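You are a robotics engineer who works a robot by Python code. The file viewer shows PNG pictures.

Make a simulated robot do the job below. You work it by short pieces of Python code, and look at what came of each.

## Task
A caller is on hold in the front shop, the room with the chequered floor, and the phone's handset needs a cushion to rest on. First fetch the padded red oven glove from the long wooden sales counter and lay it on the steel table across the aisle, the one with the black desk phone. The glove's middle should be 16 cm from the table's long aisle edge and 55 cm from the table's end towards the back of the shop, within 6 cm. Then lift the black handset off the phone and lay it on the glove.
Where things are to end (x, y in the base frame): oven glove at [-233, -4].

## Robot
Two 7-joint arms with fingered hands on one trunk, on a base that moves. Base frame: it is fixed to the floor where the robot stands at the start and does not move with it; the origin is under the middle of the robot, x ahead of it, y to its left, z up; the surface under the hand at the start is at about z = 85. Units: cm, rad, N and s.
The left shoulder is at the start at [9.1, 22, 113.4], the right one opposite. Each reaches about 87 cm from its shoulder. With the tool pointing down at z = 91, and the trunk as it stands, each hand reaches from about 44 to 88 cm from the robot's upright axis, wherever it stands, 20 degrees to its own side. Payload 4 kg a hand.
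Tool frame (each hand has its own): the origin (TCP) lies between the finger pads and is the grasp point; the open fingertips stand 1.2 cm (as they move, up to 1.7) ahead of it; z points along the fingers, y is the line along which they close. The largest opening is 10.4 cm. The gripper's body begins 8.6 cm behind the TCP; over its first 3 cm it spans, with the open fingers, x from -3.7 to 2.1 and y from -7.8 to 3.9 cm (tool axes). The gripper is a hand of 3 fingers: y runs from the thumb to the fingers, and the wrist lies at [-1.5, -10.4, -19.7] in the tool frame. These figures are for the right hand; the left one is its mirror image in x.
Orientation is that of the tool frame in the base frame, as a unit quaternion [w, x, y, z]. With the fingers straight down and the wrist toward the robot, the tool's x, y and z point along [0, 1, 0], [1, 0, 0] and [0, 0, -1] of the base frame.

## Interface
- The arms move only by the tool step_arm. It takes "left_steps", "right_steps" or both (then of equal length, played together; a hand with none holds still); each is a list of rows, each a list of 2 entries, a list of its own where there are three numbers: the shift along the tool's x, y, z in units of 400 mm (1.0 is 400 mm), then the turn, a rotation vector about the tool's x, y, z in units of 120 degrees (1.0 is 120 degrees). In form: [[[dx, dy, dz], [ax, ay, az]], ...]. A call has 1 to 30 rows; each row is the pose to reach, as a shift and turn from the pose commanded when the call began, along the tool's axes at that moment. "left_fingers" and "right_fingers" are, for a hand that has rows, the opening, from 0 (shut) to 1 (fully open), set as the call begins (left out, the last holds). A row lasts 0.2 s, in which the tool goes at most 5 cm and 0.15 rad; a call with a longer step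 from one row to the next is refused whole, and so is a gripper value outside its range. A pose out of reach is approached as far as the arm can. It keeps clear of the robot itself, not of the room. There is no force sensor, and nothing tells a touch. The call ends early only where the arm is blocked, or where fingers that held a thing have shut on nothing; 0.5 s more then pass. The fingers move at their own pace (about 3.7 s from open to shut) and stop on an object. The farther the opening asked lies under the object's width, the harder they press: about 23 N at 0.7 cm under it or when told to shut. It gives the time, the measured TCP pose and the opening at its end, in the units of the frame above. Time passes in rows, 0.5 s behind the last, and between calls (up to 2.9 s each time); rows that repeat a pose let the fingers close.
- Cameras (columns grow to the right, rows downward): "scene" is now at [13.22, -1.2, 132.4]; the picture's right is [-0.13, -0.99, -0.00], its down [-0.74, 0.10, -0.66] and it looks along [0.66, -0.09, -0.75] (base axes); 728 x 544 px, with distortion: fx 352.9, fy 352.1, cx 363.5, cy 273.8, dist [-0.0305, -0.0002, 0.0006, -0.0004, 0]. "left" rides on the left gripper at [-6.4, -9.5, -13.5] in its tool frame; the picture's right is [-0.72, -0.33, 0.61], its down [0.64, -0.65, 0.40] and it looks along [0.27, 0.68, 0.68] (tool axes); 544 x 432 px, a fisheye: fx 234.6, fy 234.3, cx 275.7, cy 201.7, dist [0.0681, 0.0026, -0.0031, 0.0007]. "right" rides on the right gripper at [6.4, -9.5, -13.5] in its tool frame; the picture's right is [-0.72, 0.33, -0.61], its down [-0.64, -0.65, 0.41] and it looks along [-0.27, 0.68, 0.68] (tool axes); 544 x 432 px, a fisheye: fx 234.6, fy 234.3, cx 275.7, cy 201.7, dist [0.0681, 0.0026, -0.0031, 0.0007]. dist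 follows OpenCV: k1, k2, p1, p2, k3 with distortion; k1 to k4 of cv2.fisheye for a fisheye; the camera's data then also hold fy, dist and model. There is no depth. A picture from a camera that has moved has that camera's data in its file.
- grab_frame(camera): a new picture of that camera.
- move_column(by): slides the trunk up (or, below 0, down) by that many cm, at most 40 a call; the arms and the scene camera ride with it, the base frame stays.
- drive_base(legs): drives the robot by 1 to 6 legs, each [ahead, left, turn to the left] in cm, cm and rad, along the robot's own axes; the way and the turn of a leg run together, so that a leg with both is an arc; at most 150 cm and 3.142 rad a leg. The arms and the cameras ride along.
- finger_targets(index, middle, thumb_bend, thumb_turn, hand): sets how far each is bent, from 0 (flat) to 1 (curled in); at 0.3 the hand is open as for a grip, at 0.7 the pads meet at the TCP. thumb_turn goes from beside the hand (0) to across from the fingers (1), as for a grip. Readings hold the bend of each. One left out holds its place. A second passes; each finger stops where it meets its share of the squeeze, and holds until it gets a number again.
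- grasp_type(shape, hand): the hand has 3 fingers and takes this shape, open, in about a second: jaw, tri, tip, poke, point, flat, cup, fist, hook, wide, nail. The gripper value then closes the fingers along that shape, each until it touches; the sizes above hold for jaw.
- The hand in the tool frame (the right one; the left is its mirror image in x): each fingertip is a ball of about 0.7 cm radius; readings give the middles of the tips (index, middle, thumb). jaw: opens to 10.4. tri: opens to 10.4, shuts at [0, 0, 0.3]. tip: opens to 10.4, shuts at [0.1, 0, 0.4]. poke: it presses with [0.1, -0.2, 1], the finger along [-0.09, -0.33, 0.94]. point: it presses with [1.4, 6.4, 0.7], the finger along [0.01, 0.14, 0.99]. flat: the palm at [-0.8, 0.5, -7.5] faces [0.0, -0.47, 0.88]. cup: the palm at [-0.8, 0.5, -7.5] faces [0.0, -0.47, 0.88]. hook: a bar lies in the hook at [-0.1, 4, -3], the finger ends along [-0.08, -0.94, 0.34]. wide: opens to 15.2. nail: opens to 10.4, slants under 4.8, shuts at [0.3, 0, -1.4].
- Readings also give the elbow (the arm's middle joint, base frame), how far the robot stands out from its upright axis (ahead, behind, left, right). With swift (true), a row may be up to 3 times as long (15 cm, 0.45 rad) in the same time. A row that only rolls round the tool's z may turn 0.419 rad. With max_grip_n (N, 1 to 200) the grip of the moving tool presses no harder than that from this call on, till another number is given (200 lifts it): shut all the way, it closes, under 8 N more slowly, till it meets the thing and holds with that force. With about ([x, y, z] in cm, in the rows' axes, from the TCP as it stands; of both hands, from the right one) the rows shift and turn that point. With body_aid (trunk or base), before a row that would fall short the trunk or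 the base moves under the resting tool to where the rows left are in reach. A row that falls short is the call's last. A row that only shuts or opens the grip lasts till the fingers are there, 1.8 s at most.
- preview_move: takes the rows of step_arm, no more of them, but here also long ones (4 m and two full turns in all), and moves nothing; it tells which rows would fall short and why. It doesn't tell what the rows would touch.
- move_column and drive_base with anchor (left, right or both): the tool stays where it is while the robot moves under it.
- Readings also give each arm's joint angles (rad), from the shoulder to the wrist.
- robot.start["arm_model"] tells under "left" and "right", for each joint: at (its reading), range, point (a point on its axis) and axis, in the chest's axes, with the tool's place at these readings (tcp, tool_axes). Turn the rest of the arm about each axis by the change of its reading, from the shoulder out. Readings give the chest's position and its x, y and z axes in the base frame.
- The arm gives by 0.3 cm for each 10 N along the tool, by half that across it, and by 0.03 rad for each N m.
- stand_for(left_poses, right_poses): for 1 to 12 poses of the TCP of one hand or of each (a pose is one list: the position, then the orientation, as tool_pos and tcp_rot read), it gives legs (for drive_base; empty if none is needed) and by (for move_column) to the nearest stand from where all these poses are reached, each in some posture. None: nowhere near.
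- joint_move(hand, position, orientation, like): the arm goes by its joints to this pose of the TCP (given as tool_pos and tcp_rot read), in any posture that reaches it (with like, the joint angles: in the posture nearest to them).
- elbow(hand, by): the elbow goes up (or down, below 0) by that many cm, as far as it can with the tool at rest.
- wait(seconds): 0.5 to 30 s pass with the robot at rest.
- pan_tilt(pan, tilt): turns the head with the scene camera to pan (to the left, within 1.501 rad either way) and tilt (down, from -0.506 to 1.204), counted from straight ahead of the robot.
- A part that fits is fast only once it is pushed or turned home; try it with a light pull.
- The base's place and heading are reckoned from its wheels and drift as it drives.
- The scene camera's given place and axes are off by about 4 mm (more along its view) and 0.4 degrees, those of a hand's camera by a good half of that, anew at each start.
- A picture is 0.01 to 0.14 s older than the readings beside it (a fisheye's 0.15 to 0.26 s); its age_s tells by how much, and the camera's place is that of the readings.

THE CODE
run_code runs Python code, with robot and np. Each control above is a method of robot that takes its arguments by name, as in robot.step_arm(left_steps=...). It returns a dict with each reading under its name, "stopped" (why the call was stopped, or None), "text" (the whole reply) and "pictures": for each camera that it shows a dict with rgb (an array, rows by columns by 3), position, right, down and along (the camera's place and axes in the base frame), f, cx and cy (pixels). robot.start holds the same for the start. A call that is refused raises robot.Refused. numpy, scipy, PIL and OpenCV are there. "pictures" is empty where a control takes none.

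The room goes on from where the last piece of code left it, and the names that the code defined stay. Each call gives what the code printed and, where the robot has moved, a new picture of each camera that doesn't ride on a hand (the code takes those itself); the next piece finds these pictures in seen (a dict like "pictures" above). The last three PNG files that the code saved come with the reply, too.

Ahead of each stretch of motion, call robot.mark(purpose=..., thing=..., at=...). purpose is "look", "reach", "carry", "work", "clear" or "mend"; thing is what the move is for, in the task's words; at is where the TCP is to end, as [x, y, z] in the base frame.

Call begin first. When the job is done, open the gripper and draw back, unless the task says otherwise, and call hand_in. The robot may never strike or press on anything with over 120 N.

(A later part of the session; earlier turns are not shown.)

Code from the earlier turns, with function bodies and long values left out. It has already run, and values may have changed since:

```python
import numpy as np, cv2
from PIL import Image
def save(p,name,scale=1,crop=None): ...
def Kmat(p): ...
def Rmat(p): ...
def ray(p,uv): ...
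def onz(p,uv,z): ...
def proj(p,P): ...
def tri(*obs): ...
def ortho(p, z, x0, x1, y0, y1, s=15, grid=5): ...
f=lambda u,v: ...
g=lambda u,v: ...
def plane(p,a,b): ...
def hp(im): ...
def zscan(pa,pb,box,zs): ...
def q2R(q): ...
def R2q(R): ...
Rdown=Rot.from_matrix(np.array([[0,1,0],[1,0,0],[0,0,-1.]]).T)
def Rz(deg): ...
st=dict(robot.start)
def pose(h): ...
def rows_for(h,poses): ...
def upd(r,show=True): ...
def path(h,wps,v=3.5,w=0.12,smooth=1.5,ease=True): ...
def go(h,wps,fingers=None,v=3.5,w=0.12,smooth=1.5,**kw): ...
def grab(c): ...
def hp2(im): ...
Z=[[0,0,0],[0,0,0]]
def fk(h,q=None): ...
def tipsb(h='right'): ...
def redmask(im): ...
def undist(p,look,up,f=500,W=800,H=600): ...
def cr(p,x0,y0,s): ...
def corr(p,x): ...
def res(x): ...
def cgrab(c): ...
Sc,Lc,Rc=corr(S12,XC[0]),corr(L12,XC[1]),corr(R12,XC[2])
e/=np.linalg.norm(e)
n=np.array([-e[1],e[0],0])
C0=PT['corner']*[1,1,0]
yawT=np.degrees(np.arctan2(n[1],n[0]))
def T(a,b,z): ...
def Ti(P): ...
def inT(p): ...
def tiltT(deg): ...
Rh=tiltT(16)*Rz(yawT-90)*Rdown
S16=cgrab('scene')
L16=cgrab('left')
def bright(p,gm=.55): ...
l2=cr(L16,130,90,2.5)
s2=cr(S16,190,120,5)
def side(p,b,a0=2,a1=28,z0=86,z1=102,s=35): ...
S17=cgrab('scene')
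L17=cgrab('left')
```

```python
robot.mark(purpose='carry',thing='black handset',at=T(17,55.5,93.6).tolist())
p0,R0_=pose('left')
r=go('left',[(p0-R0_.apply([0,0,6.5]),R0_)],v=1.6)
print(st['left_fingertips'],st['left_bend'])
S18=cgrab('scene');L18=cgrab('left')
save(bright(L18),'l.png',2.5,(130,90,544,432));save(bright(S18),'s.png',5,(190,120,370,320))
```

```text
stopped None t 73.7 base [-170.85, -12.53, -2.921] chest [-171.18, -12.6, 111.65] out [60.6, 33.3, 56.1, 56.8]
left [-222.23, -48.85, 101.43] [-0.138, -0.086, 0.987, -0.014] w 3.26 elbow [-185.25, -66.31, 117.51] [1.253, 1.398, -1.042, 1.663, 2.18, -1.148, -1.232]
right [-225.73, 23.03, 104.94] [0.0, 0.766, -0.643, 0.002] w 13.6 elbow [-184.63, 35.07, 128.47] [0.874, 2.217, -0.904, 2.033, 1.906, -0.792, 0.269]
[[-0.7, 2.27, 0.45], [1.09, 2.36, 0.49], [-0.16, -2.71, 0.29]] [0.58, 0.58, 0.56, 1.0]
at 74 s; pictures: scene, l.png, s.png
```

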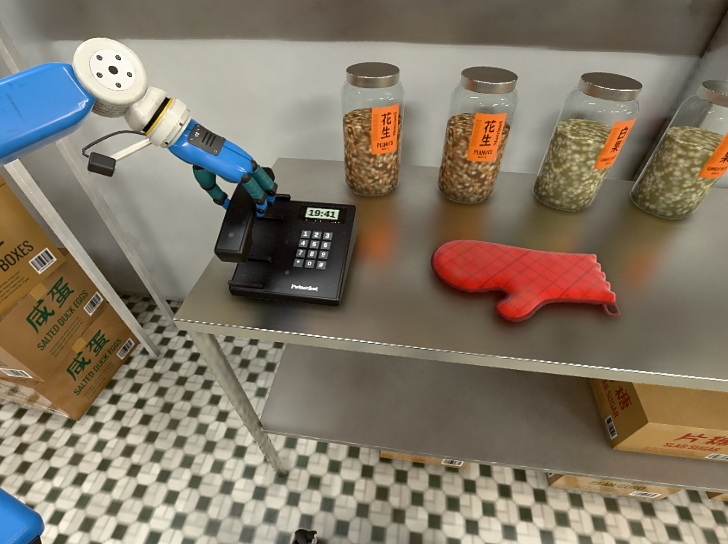

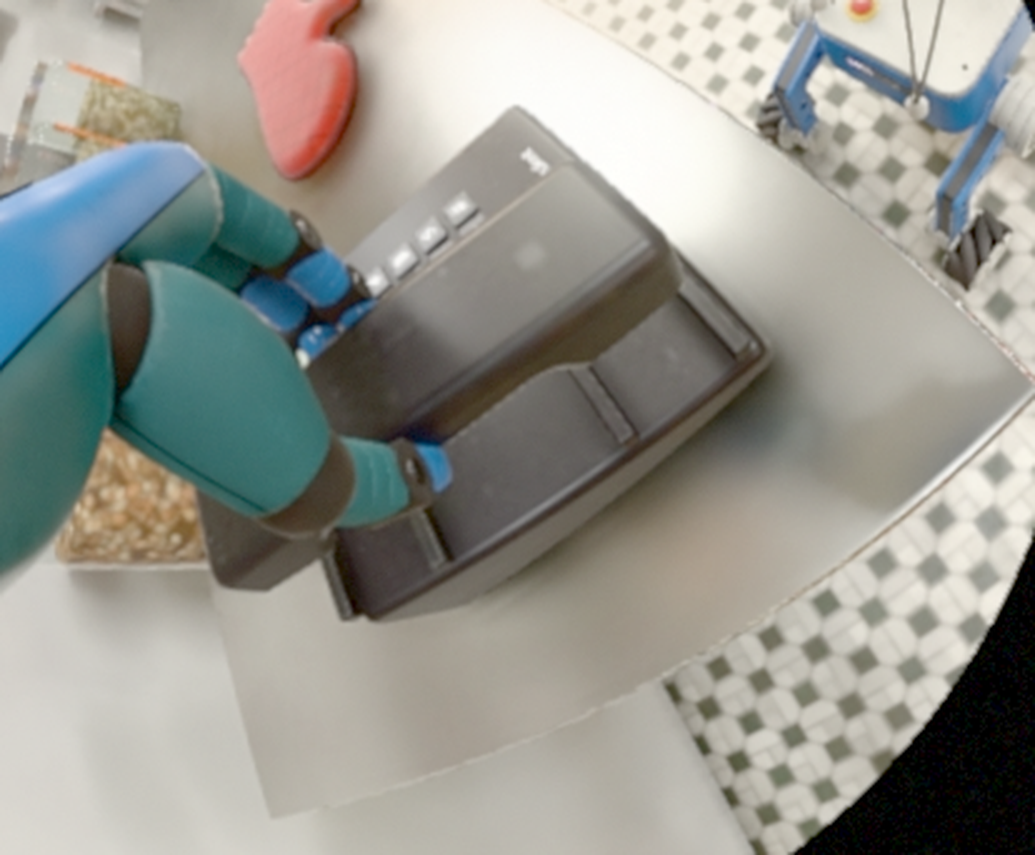

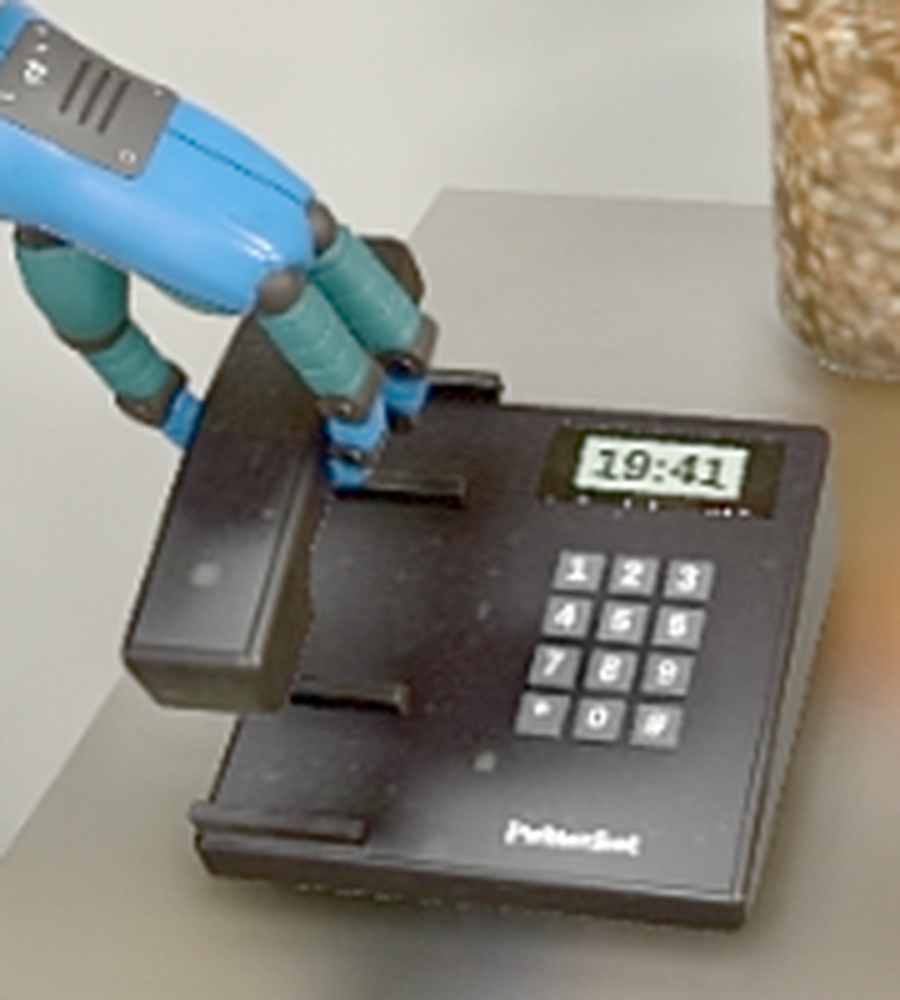

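```python
Rpl=Rz(yawT-3)*Rdown
wps=[(T(13.5,22,103),tiltT(11)*Rz(yawT-68)*Rdown),(T(17.2,56.2,99),Rpl),(T(17.3,56.2,93.45),Rpl)]
ps=path('left',wps,v=2.8,w=.11,smooth=1.5);print(len(ps),[Ti(p).tolist() for p,_ in ps[-5:]])
pv=robot.preview_move(left_steps=rows_for('left',ps))['text'];print(pv);assert 'every row is in reach' in pv
r=go('left',wps,v=2.8,w=.11,smooth=1.5)
print(Ti(pose('left')[0]),st['left_fingertips'])
S19=cgrab('scene');L19=cgrab('left');R19=cgrab('right')
save(bright(L19,.8),'l.png',1.6);save(bright(S19,.8),'s.png',4,(410,180,630,340));save(bright(R19,.8),'r.png',3,(0,40,280,300))
```

```text
21 [[16.89, 53.33, 99.32], [17.13, 55.5, 98.58], [17.24, 56.17, 96.5], [17.28, 56.2, 94.52], [17.3, 56.2, 93.45]]
every row is in reach
left fingertips at the last pose, as now bent (base frame): [[-236.8, -4.3, 93.3], [-236.6, -6.0, 93.2], [-231.8, -4.1, 93.3]]
stopped None t 79.1 base [-170.85, -12.53, -2.921] chest [-171.26, -12.23, 111.5] out [66.4, 33.2, 31.3, 57.1]
left [-234.48, -4.65, 93.72] [-0.002, 0.75, -0.661, -0.003] w 3.22 elbow [-206.89, -32.37, 117.93] [1.78, 0.122, -1.48, 1.129, 1.162, -1.236, 1.401]
right [-225.83, 23.19, 105.01] [0.001, 0.766, -0.643, 0.002] w 13.6 elbow [-184.56, 35.21, 128.16] [0.874, 2.218, -0.899, 2.039, 1.902, -0.796, 0.274]
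[17.32 56.23 93.72] [[-0.7, 2.27, 0.45], [1.09, 2.36, 0.49], [-0.05, -2.64, 0.32]]
at 79 s; pictures: scene, l.png, s.png, r.png
```

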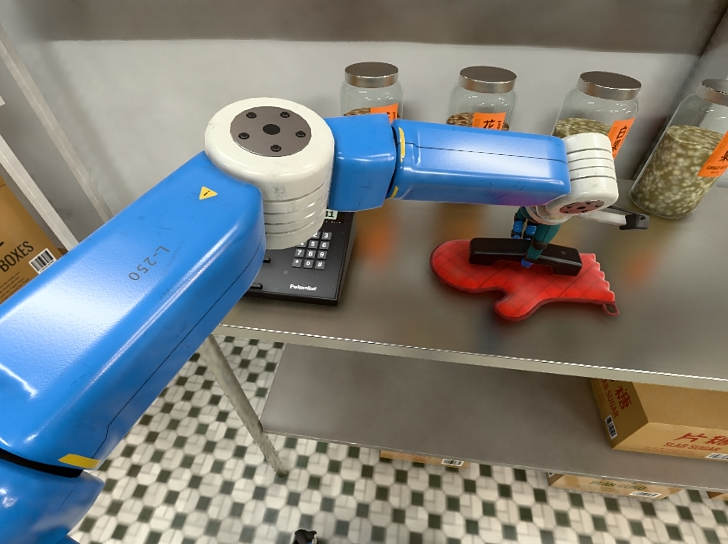

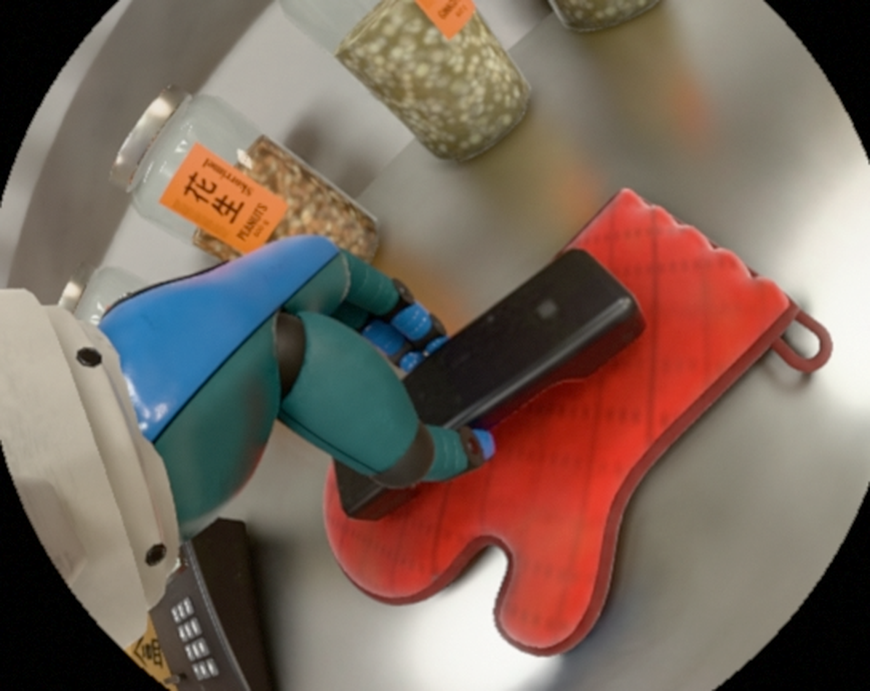

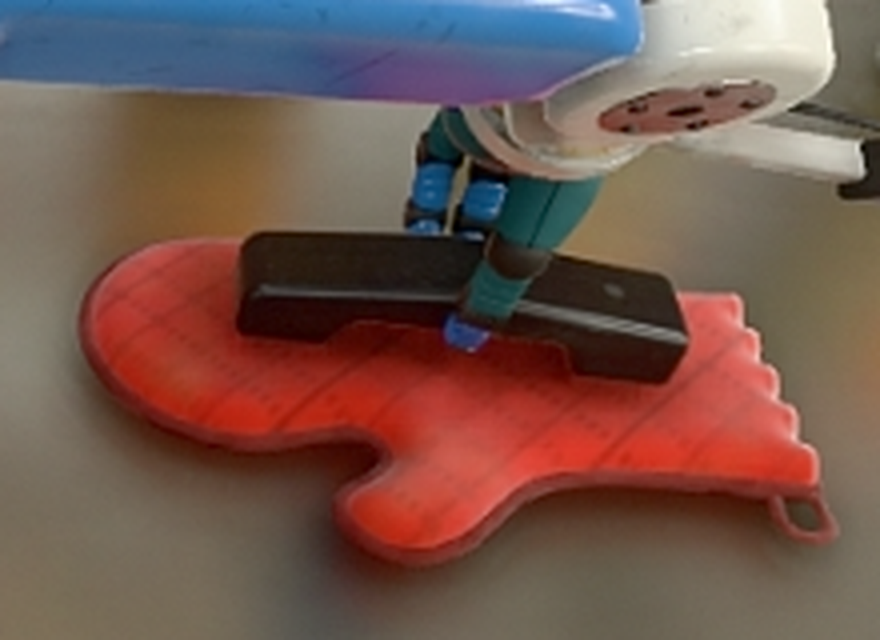

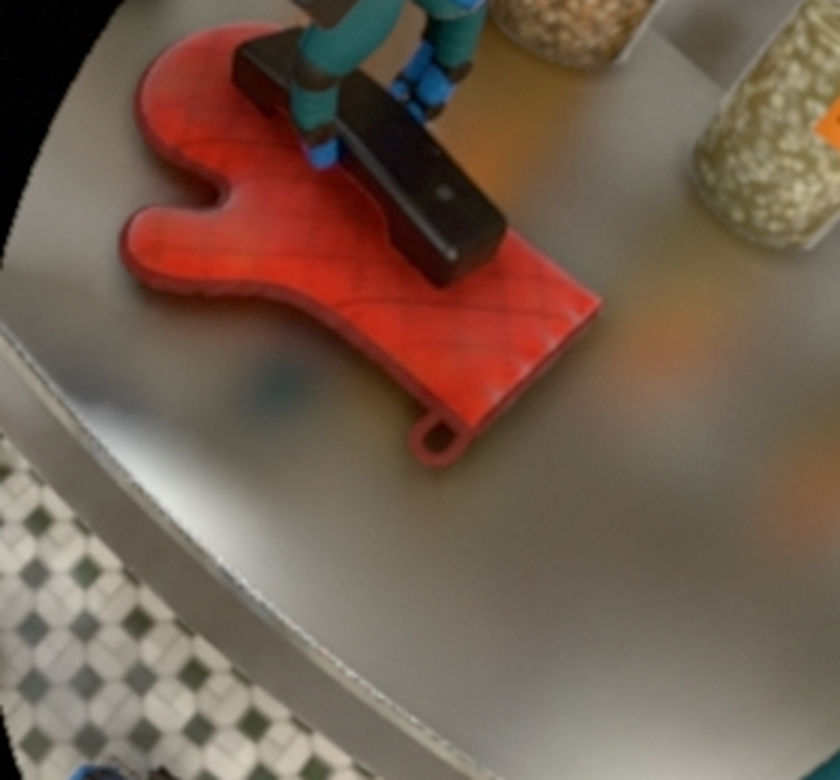

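```python
r=upd(robot.step_arm(left_steps=[[[0,0,.55/40],[0,0,0]]]),False);print(Ti(pose('left')[0]))
robot.mark(purpose='clear',thing='black handset',at=T(0,14,112).tolist())
r=upd(robot.step_arm(left_steps=[Z],left_fingers=0.72),False);print(st['left_width'])
assert st['left_width']>6
wps=[(T(17.3,56.2,103),Rpl),(T(0,14,112),Rz(yawT-10)*Rdown)]
pv=robot.preview_move(left_steps=rows_for('left',path('left',wps,v=3.8)))['text'];print(pv);assert 'every row is in reach' in pv
r=go('left',wps,v=3.8,fingers=1.0)
S20=cgrab('scene');L20=cgrab('left');R20=cgrab('right')
save(bright(S20,.8),'s.png',4,(410,200,630,340));save(bright(R20,.8),'r.png',3,(0,20,280,260))
Image.fromarray(np.vstack([ortho(inT(p_),89.3,-3,28,-76,4,s=12) for p_ in(S20,L20)])).save('o.png')
print(T(16.3,56.4,0))
```

```text
[17.38 56.28 93.31]
7.67
every row is in reach
left fingertips at the last pose, as now bent (base frame): [[-214.2, -42.5, 111.9], [-214.3, -44.2, 111.9], [-205.2, -43.0, 112.0]]
stopped None t 85.2 base [-170.85, -12.53, -2.921] chest [-171.11, -12.56, 111.53] out [54.7, 33.3, 58.1, 56.9]
left [-209.67, -42.94, 112.26] [0.001, 0.71, -0.704, 0.001] w 10.32 elbow [-176.06, -65.51, 125.35] [1.721, 1.714, -1.121, 2.311, 1.696, -1.29, 0.864]
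right [-225.71, 23.08, 104.88] [0.001, 0.766, -0.643, 0.002] w 13.6 elbow [-184.7, 35.23, 128.12] [0.874, 2.215, -0.902, 2.033, 1.904, -0.794, 0.269]
[-233.50718768   -4.30637046    0.        ]
at 85 s; pictures: scene, s.png, r.png, o.png
```

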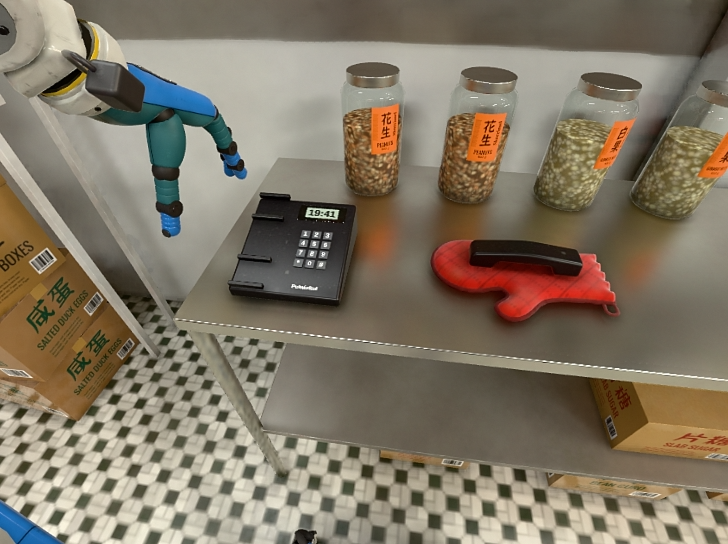

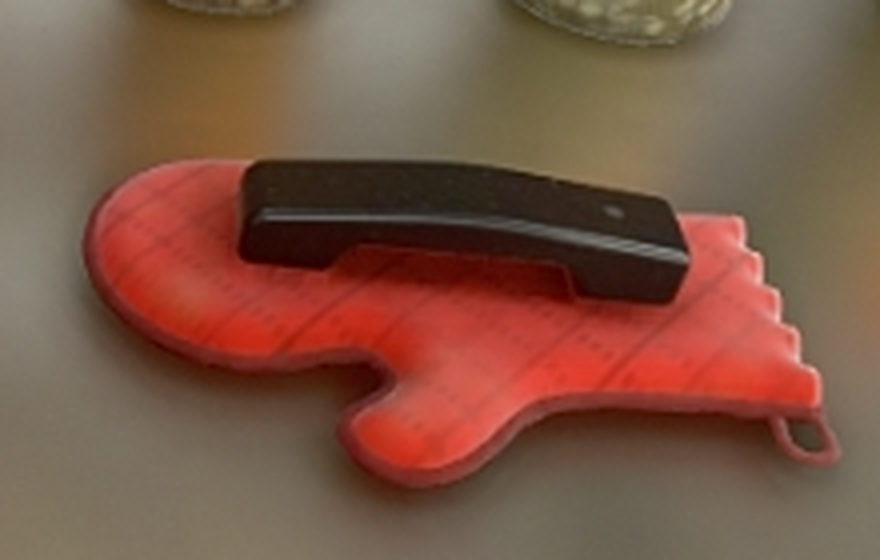

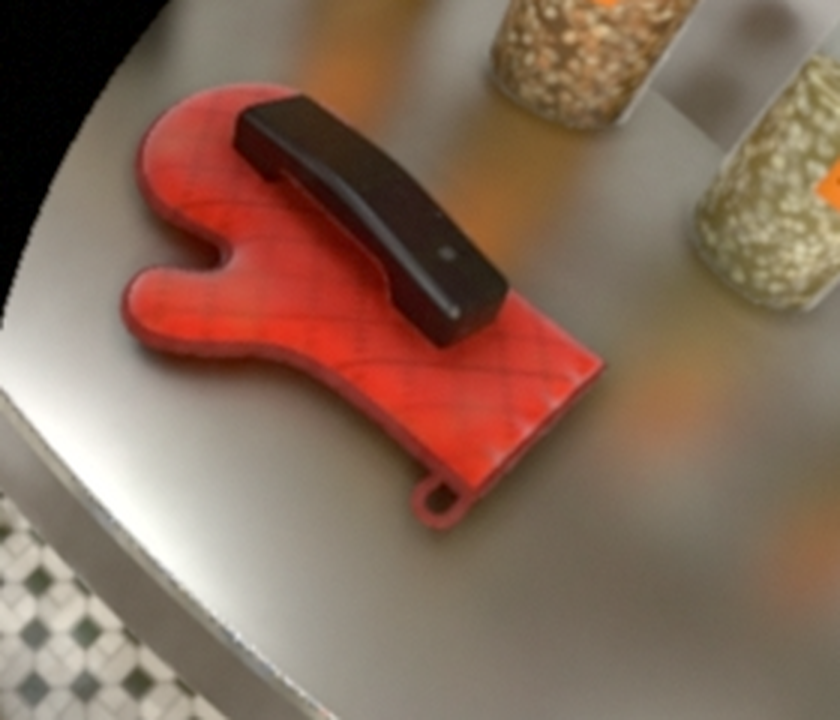

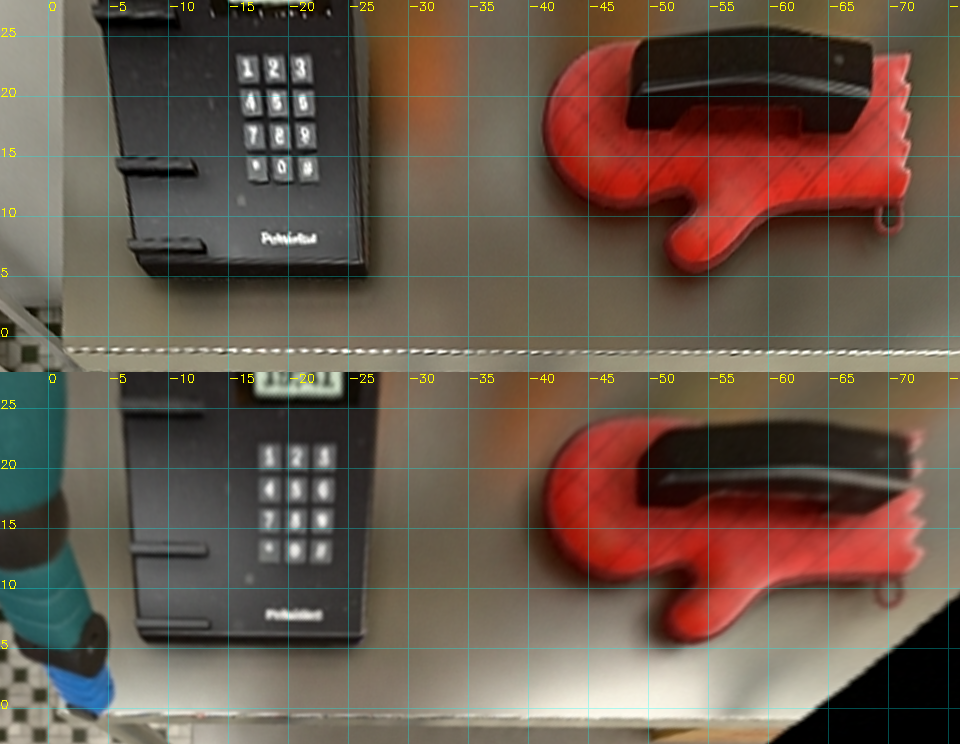

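Request:
hand_in()

```text
Handed in.
```

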